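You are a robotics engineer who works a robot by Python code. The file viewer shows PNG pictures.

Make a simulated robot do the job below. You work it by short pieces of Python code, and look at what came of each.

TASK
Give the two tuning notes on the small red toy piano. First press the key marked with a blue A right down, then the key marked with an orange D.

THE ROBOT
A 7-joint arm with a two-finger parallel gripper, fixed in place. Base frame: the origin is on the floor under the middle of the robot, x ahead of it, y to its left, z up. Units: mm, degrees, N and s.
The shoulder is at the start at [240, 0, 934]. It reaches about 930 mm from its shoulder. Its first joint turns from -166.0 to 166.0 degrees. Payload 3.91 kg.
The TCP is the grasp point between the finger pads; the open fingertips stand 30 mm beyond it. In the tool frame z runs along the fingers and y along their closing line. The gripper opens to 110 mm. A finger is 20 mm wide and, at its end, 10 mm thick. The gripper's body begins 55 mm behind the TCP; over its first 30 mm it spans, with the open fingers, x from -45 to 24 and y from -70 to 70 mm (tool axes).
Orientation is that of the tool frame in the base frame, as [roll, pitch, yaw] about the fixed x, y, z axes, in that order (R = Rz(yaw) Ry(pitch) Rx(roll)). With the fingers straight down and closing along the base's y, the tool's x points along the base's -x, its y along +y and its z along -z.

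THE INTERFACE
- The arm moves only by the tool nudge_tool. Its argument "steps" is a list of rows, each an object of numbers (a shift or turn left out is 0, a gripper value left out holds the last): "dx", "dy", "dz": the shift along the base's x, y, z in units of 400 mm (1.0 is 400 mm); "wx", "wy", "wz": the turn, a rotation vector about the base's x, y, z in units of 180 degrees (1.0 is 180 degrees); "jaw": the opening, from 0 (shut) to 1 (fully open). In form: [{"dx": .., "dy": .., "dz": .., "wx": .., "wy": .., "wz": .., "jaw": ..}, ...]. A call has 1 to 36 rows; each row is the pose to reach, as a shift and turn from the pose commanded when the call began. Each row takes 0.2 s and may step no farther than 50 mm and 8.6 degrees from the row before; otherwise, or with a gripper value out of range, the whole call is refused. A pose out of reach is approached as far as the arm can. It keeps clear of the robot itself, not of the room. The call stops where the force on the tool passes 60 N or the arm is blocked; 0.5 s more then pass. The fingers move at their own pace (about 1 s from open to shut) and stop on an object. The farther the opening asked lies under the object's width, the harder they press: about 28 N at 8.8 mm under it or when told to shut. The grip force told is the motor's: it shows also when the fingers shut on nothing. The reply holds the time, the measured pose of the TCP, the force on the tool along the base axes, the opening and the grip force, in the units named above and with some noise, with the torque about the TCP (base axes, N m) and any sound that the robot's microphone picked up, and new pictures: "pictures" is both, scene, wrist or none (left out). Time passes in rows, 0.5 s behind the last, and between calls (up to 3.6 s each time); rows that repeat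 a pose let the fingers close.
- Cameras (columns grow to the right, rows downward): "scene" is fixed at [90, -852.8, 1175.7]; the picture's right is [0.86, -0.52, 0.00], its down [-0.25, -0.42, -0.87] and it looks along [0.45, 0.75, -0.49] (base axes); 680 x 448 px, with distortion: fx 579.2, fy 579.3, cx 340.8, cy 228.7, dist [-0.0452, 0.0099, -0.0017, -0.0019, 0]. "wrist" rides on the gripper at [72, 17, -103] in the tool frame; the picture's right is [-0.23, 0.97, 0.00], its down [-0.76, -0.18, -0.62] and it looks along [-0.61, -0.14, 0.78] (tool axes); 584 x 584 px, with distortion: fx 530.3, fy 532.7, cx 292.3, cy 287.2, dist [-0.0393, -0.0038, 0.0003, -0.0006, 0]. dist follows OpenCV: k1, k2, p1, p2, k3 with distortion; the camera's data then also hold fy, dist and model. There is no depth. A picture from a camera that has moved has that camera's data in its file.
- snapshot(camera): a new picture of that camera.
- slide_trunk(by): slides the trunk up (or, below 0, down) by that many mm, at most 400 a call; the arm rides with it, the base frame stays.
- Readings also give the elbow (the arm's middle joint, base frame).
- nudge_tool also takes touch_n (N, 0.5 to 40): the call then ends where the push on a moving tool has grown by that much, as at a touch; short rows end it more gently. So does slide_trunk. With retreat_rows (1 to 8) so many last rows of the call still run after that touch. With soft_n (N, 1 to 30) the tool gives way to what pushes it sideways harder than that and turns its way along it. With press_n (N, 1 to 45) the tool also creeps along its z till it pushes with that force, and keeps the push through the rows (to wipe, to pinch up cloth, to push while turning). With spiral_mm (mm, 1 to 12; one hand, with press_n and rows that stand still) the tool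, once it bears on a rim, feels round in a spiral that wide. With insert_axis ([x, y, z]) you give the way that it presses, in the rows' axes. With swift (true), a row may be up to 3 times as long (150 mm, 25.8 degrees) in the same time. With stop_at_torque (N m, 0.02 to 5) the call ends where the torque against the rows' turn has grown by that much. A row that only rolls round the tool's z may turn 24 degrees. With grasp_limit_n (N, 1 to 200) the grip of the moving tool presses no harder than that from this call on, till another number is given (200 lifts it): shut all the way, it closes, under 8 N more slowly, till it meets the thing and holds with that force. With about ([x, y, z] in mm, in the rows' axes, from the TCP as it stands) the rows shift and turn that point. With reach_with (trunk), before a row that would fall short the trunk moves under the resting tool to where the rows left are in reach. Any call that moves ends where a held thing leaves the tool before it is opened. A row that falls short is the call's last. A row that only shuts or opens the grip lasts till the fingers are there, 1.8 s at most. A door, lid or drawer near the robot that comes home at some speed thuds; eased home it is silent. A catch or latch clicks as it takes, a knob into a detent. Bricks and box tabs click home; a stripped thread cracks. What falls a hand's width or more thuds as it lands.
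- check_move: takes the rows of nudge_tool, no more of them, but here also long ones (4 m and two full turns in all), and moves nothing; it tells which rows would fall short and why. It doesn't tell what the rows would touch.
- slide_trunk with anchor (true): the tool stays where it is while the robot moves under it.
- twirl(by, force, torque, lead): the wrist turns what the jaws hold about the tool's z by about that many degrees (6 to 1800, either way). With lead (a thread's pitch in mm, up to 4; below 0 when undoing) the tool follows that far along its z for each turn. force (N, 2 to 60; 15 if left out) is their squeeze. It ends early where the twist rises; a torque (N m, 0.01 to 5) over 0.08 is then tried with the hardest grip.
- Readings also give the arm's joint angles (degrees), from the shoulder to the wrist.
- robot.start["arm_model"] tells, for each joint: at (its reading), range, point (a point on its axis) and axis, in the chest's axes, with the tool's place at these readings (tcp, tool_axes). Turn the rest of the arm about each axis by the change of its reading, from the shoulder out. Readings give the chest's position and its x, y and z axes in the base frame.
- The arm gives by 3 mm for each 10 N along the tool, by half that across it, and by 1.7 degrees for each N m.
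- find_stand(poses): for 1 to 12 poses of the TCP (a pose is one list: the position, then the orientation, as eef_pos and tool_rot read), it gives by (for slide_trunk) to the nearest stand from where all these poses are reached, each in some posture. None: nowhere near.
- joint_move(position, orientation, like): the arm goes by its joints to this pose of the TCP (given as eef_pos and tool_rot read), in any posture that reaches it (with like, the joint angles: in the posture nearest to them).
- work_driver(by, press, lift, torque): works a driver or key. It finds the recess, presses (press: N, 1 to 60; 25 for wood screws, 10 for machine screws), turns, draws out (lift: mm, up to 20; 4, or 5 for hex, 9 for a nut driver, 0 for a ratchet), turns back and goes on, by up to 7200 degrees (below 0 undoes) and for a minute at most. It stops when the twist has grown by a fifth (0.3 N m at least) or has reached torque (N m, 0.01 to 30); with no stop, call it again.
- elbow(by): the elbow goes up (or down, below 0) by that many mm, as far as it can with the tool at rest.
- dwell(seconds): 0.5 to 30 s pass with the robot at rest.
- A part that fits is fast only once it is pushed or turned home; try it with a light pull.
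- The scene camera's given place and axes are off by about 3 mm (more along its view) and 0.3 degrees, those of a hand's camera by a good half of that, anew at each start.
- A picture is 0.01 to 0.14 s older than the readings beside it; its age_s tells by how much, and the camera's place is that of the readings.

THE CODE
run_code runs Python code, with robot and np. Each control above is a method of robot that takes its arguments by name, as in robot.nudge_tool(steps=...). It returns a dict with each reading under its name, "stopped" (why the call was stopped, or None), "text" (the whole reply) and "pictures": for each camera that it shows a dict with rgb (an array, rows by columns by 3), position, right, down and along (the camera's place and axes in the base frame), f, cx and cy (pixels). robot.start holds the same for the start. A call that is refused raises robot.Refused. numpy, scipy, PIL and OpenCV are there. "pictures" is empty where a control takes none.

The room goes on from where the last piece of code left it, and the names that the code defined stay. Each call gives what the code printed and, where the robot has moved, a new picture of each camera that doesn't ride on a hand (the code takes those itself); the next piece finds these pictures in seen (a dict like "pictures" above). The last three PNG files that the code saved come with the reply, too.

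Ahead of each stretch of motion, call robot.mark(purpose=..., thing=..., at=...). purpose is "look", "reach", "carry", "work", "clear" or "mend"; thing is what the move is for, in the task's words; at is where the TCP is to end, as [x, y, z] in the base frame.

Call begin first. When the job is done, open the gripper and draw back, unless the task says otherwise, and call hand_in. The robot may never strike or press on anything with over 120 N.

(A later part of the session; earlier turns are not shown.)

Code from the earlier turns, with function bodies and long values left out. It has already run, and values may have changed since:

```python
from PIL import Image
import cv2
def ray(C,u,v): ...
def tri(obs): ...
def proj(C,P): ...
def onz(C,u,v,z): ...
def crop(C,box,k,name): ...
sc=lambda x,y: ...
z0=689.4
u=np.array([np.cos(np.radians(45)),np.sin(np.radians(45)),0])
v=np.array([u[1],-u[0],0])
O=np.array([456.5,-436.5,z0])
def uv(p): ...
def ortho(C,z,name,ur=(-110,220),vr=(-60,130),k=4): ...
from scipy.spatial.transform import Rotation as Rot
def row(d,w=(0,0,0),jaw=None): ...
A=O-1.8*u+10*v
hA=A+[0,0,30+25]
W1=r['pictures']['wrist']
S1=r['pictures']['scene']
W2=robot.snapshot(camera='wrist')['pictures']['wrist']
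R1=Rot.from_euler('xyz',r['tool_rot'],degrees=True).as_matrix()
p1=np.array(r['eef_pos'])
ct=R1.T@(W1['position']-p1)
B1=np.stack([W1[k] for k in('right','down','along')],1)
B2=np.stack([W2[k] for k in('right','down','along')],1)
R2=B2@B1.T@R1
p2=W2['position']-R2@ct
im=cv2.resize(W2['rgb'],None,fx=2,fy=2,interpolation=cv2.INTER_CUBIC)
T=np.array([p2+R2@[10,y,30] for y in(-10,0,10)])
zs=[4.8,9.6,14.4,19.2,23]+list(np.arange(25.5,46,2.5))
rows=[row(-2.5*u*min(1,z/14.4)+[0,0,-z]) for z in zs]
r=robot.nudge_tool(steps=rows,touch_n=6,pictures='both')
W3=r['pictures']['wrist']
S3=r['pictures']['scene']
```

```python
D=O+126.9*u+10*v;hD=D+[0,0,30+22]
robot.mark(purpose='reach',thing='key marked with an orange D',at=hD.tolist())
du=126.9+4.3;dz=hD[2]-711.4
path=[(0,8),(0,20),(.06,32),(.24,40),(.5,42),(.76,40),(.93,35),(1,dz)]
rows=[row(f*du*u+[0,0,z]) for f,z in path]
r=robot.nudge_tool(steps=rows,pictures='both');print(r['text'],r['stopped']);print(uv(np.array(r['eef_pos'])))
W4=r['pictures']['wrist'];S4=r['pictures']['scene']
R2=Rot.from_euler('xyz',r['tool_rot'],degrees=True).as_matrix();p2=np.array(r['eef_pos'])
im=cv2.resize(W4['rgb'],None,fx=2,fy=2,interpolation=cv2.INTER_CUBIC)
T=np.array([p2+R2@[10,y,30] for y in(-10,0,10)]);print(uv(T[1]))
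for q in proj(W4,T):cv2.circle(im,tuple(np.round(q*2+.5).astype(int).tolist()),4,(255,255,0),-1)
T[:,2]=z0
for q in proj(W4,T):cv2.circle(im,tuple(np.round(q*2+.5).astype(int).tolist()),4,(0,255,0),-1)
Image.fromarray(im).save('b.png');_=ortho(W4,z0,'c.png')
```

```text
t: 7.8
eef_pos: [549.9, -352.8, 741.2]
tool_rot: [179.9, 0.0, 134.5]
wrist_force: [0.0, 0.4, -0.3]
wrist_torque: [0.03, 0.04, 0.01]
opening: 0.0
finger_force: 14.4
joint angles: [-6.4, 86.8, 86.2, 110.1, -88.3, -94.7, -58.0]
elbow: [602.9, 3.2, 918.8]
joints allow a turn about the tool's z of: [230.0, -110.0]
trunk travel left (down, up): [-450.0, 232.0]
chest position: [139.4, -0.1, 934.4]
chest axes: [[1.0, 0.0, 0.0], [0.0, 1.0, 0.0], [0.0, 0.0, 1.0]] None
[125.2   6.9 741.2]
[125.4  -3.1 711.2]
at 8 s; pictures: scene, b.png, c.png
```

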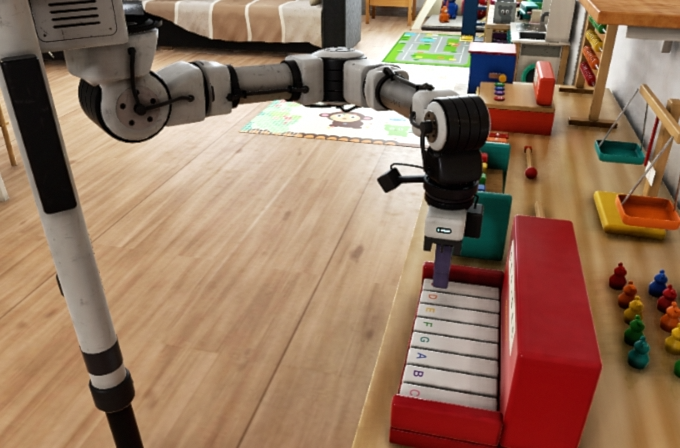

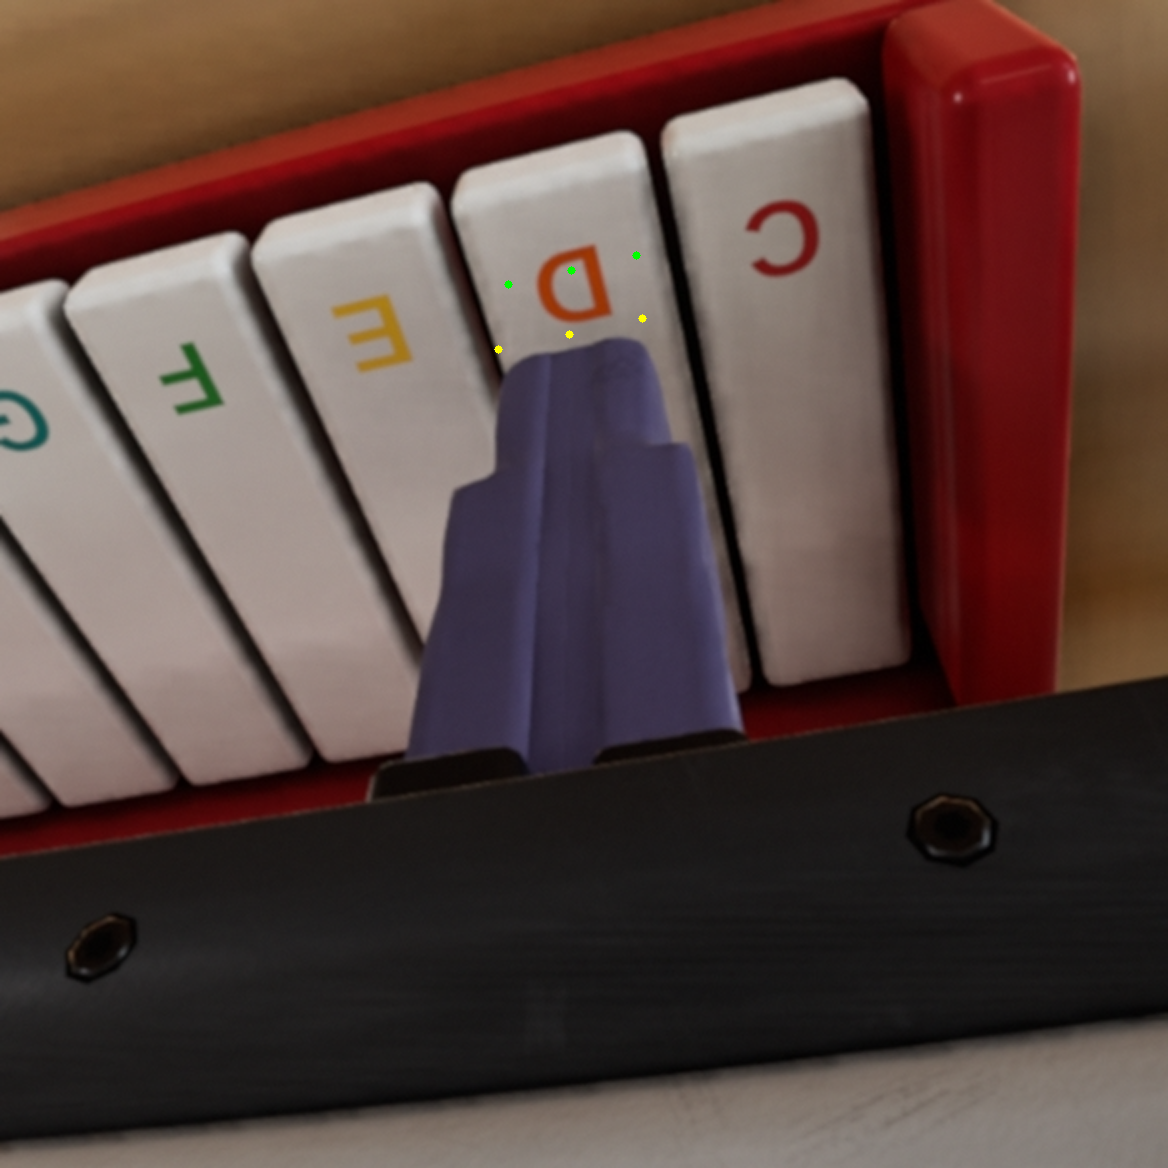

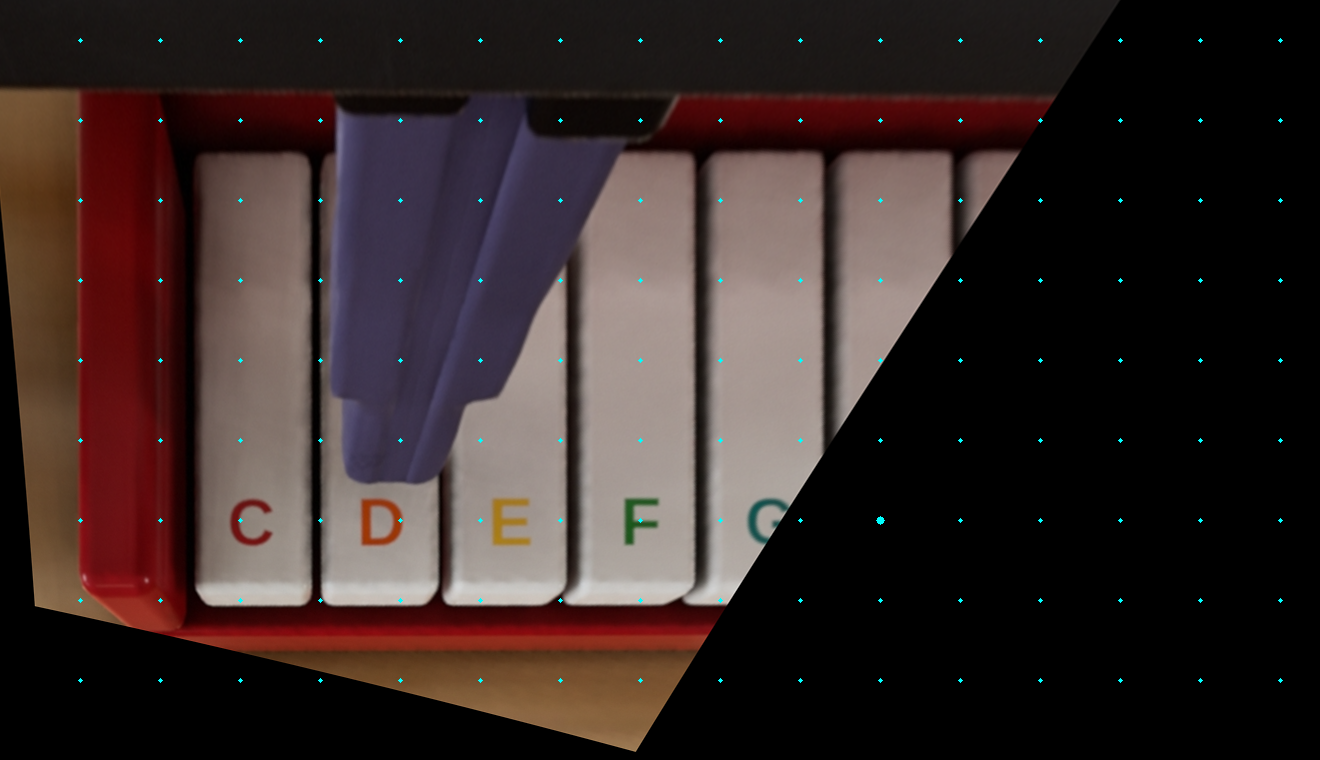

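```python
robot.mark(purpose='work',thing='key marked with an orange D',at=(D-1*u+[0,0,21]).tolist())
zs=[4.8,9.6,14.4,18.5]+list(np.arange(21,42,2.5))
rows=[row(-0.7*u*min(1,z/14.4)+[0,0,-z]) for z in zs]
r=robot.nudge_tool(steps=rows,touch_n=6,pictures='both');print(r['text']);print(uv(np.array(r['eef_pos'])))
W5=r['pictures']['wrist'];S5=r['pictures']['scene']
crop(W5,(0,0,584,584),2,'b.png');crop(S5,(360,220,560,448),5,'a.png')
```

```text
t: 10.5
eef_pos: [551.8, -353.6, 712.0]
tool_rot: [179.9, 0.0, 134.4]
wrist_force: [0.5, 0.1, 1.1]
wrist_torque: [0.03, -0.03, 0.01]
opening: 0.0
finger_force: 14.6
joint angles: [-6.3, 84.9, 89.3, 109.7, -85.4, -92.4, -57.8]
elbow: [601.2, 2.2, 904.5]
joints allow a turn about the tool's z of: [230.0, -120.0]
trunk travel left (down, up): [-451.0, 232.0]
chest position: [140.1, -1.2, 935.3]
chest axes: [[1.0, 0.0, 0.0001], [0.0, 1.0, 0.0], [-0.0001, 0.0, 1.0]]
heard: click
stopped in row 11: the force on the tool changed by as much as was asked; the commanded pose now lies on the row's line, as far along as the tool got
[126.    8.8 712. ]
at 11 s; pictures: scene, b.png, a.png
```

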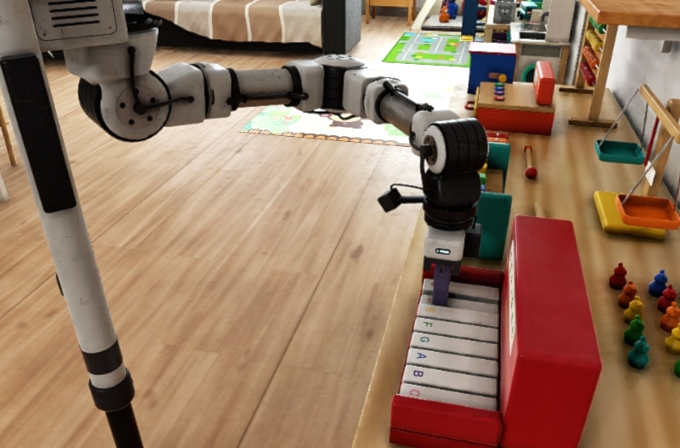

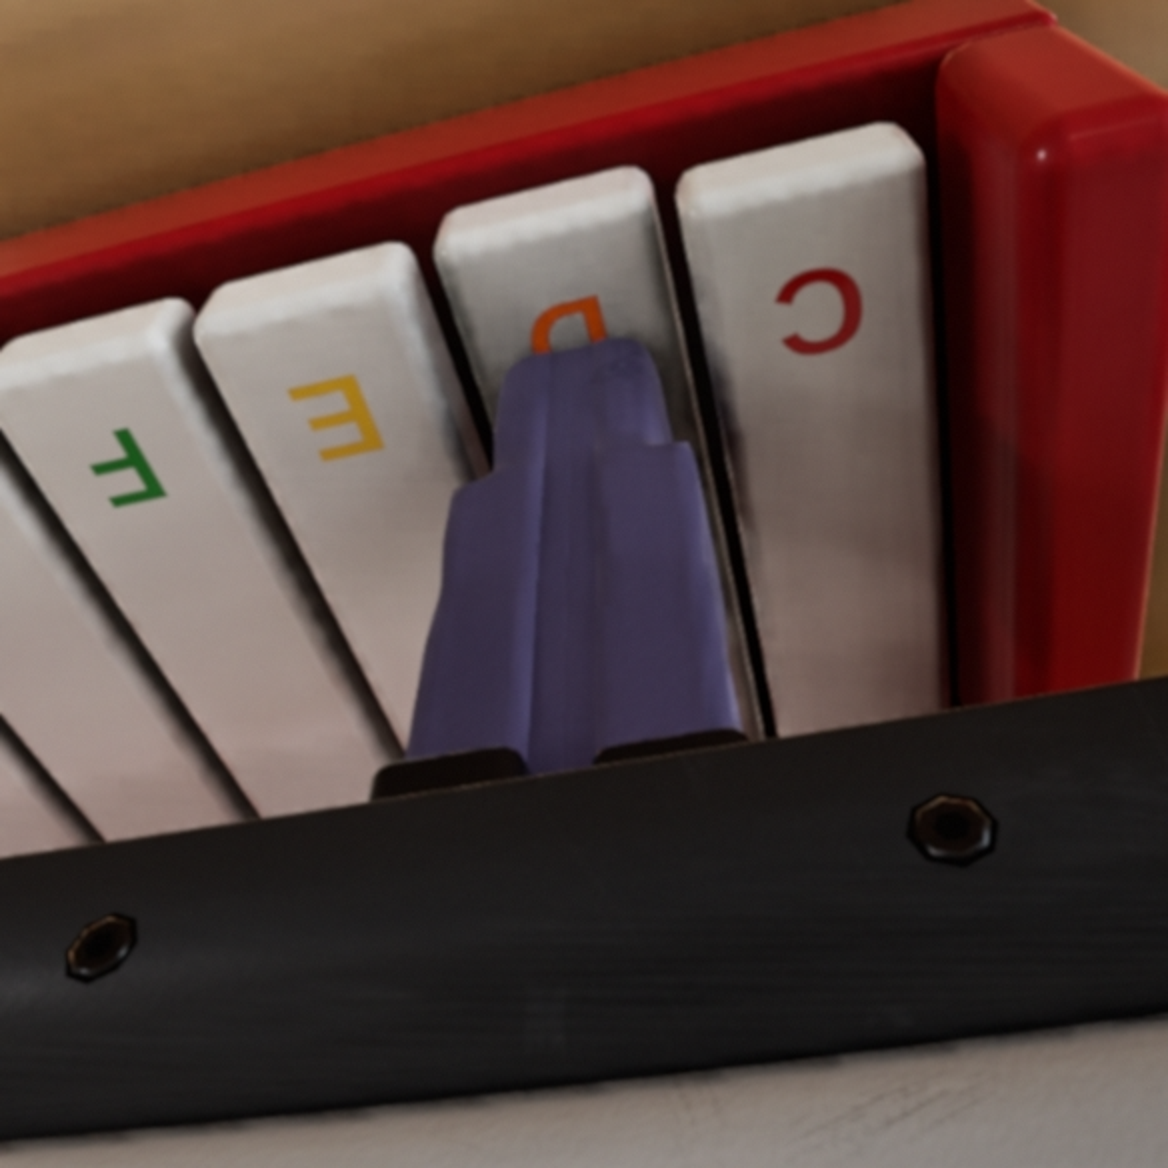

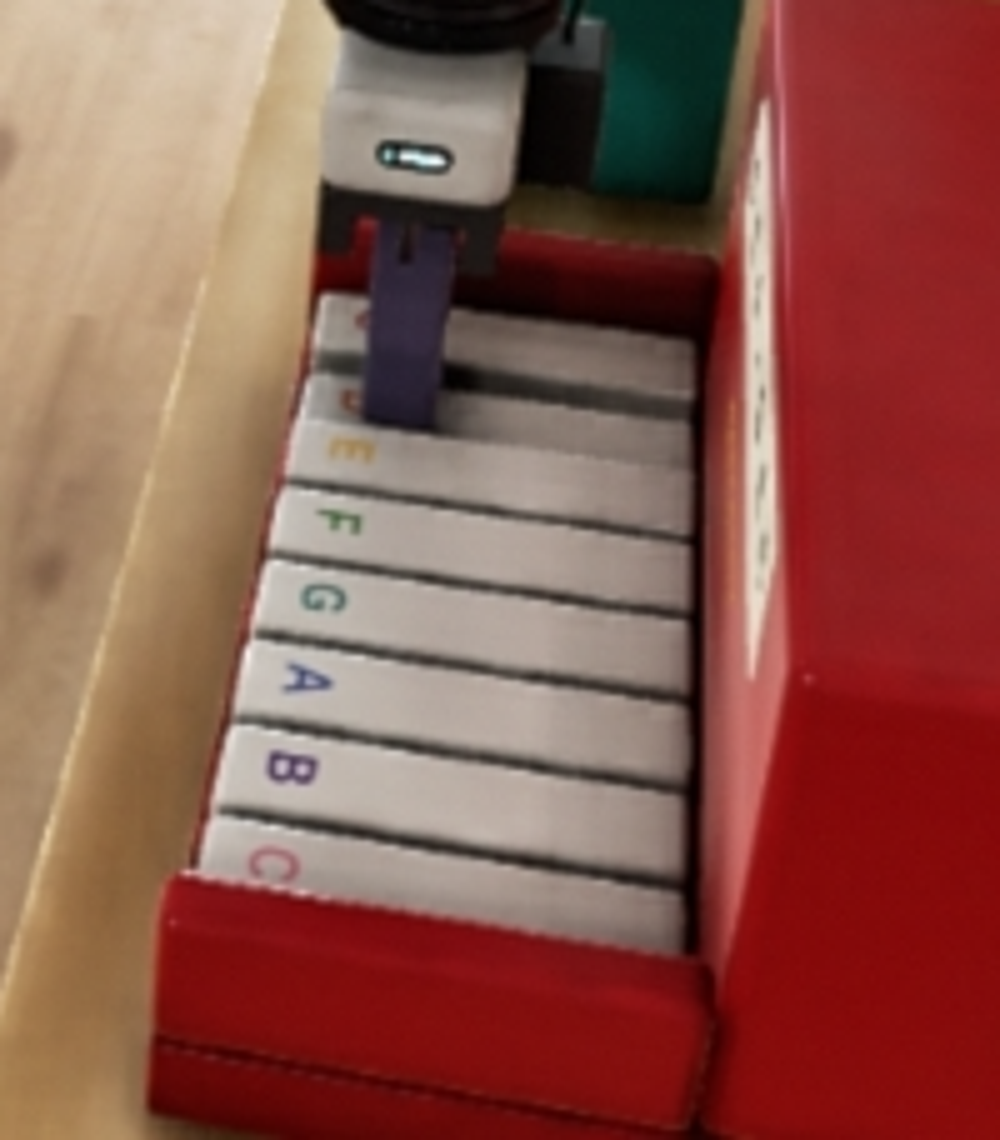

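```python
p=np.array(r['eef_pos'])
path=[(0,8,0),(0,24,0),(3,48,0),(12,76,0),(26,104,1),(44,128,1),(62,146,1),(75,156,1),(80,160,1)]
rows=[row(-b*v+[0,0,z],jaw=j) for b,z,j in path]
c=robot.check_move(steps=rows)['text'];print(c)
if c=='every row is in reach':
    robot.mark(purpose='clear',thing='small red toy piano',at=(p-80*v+[0,0,160]).tolist())
    r=robot.nudge_tool(steps=rows,pictures='both');print(r['text'])
    crop(r['pictures']['wrist'],(0,0,584,584),1,'b.png');crop(r['pictures']['scene'],(360,220,560,448),4,'a.png')
```

```text
every row is in reach
t: 12.8
eef_pos: [496.5, -295.9, 871.2]
tool_rot: [-180.0, 0.1, 134.5]
wrist_force: [-0.3, 0.2, 0.8]
wrist_torque: [-0.01, -0.05, -0.01]
opening: 109.4
finger_force: 0.1
joint angles: [-14.0, 102.6, 74.3, 121.2, -109.0, -96.5, -64.7]
elbow: [585.9, 49.7, 1023.1]
joints allow a turn about the tool's z of: [240.0, -110.0]
trunk travel left (down, up): [-451.0, 232.0]
chest position: [139.9, -0.4, 935.6]
chest axes: [[1.0, 0.0, 0.0], [0.0, 1.0, 0.0001], [0.0, -0.0001, 1.0]]
at 13 s; pictures: scene, b.png, a.png
```

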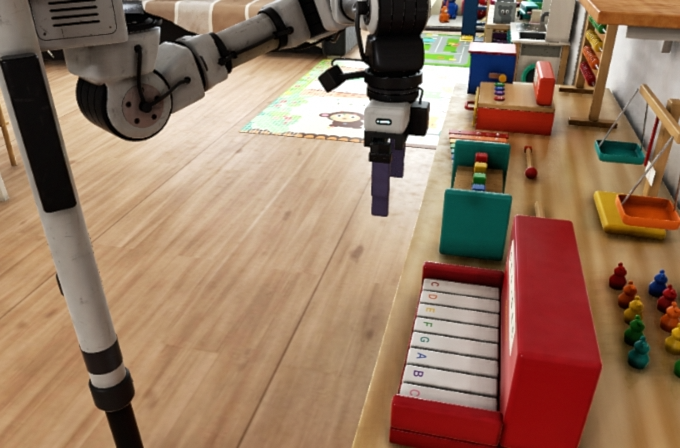

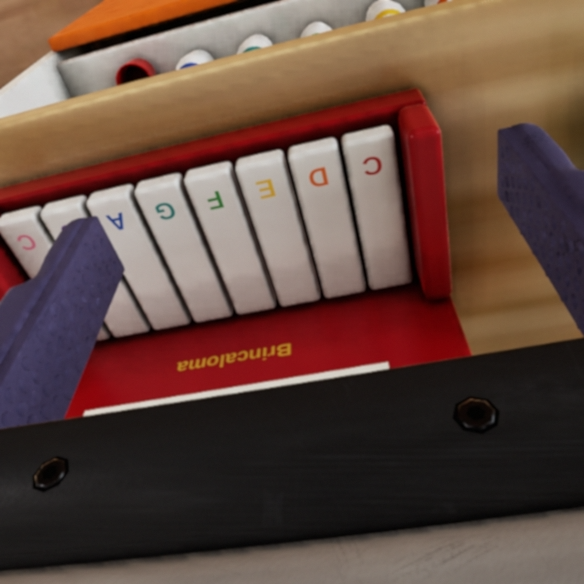

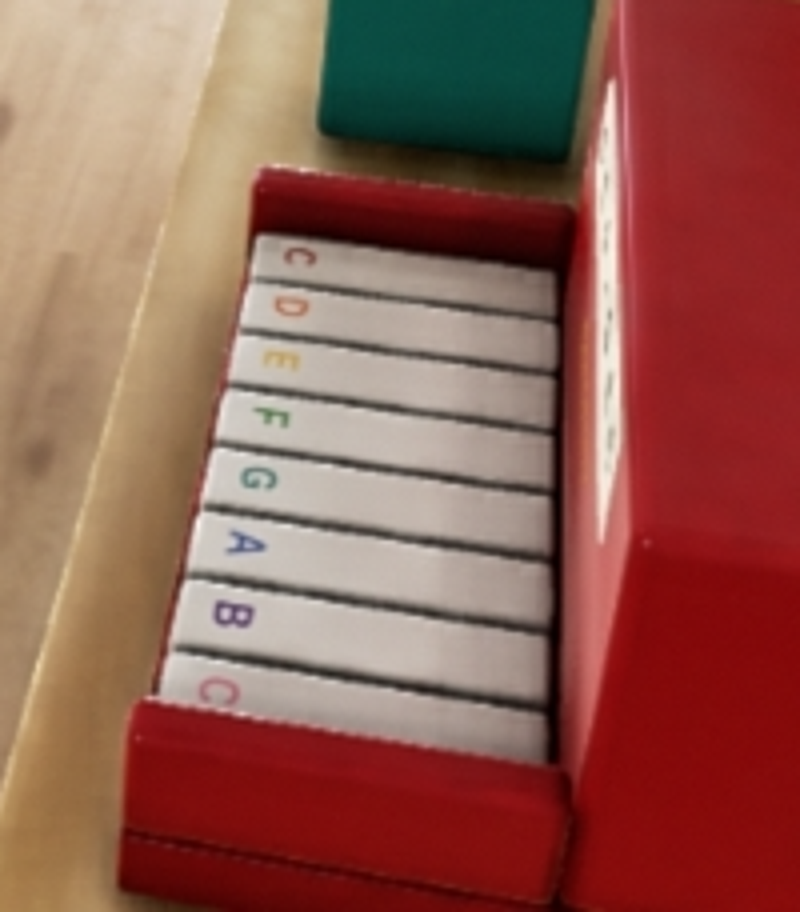

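Request:
hand_in()

```text
Handed in.
```

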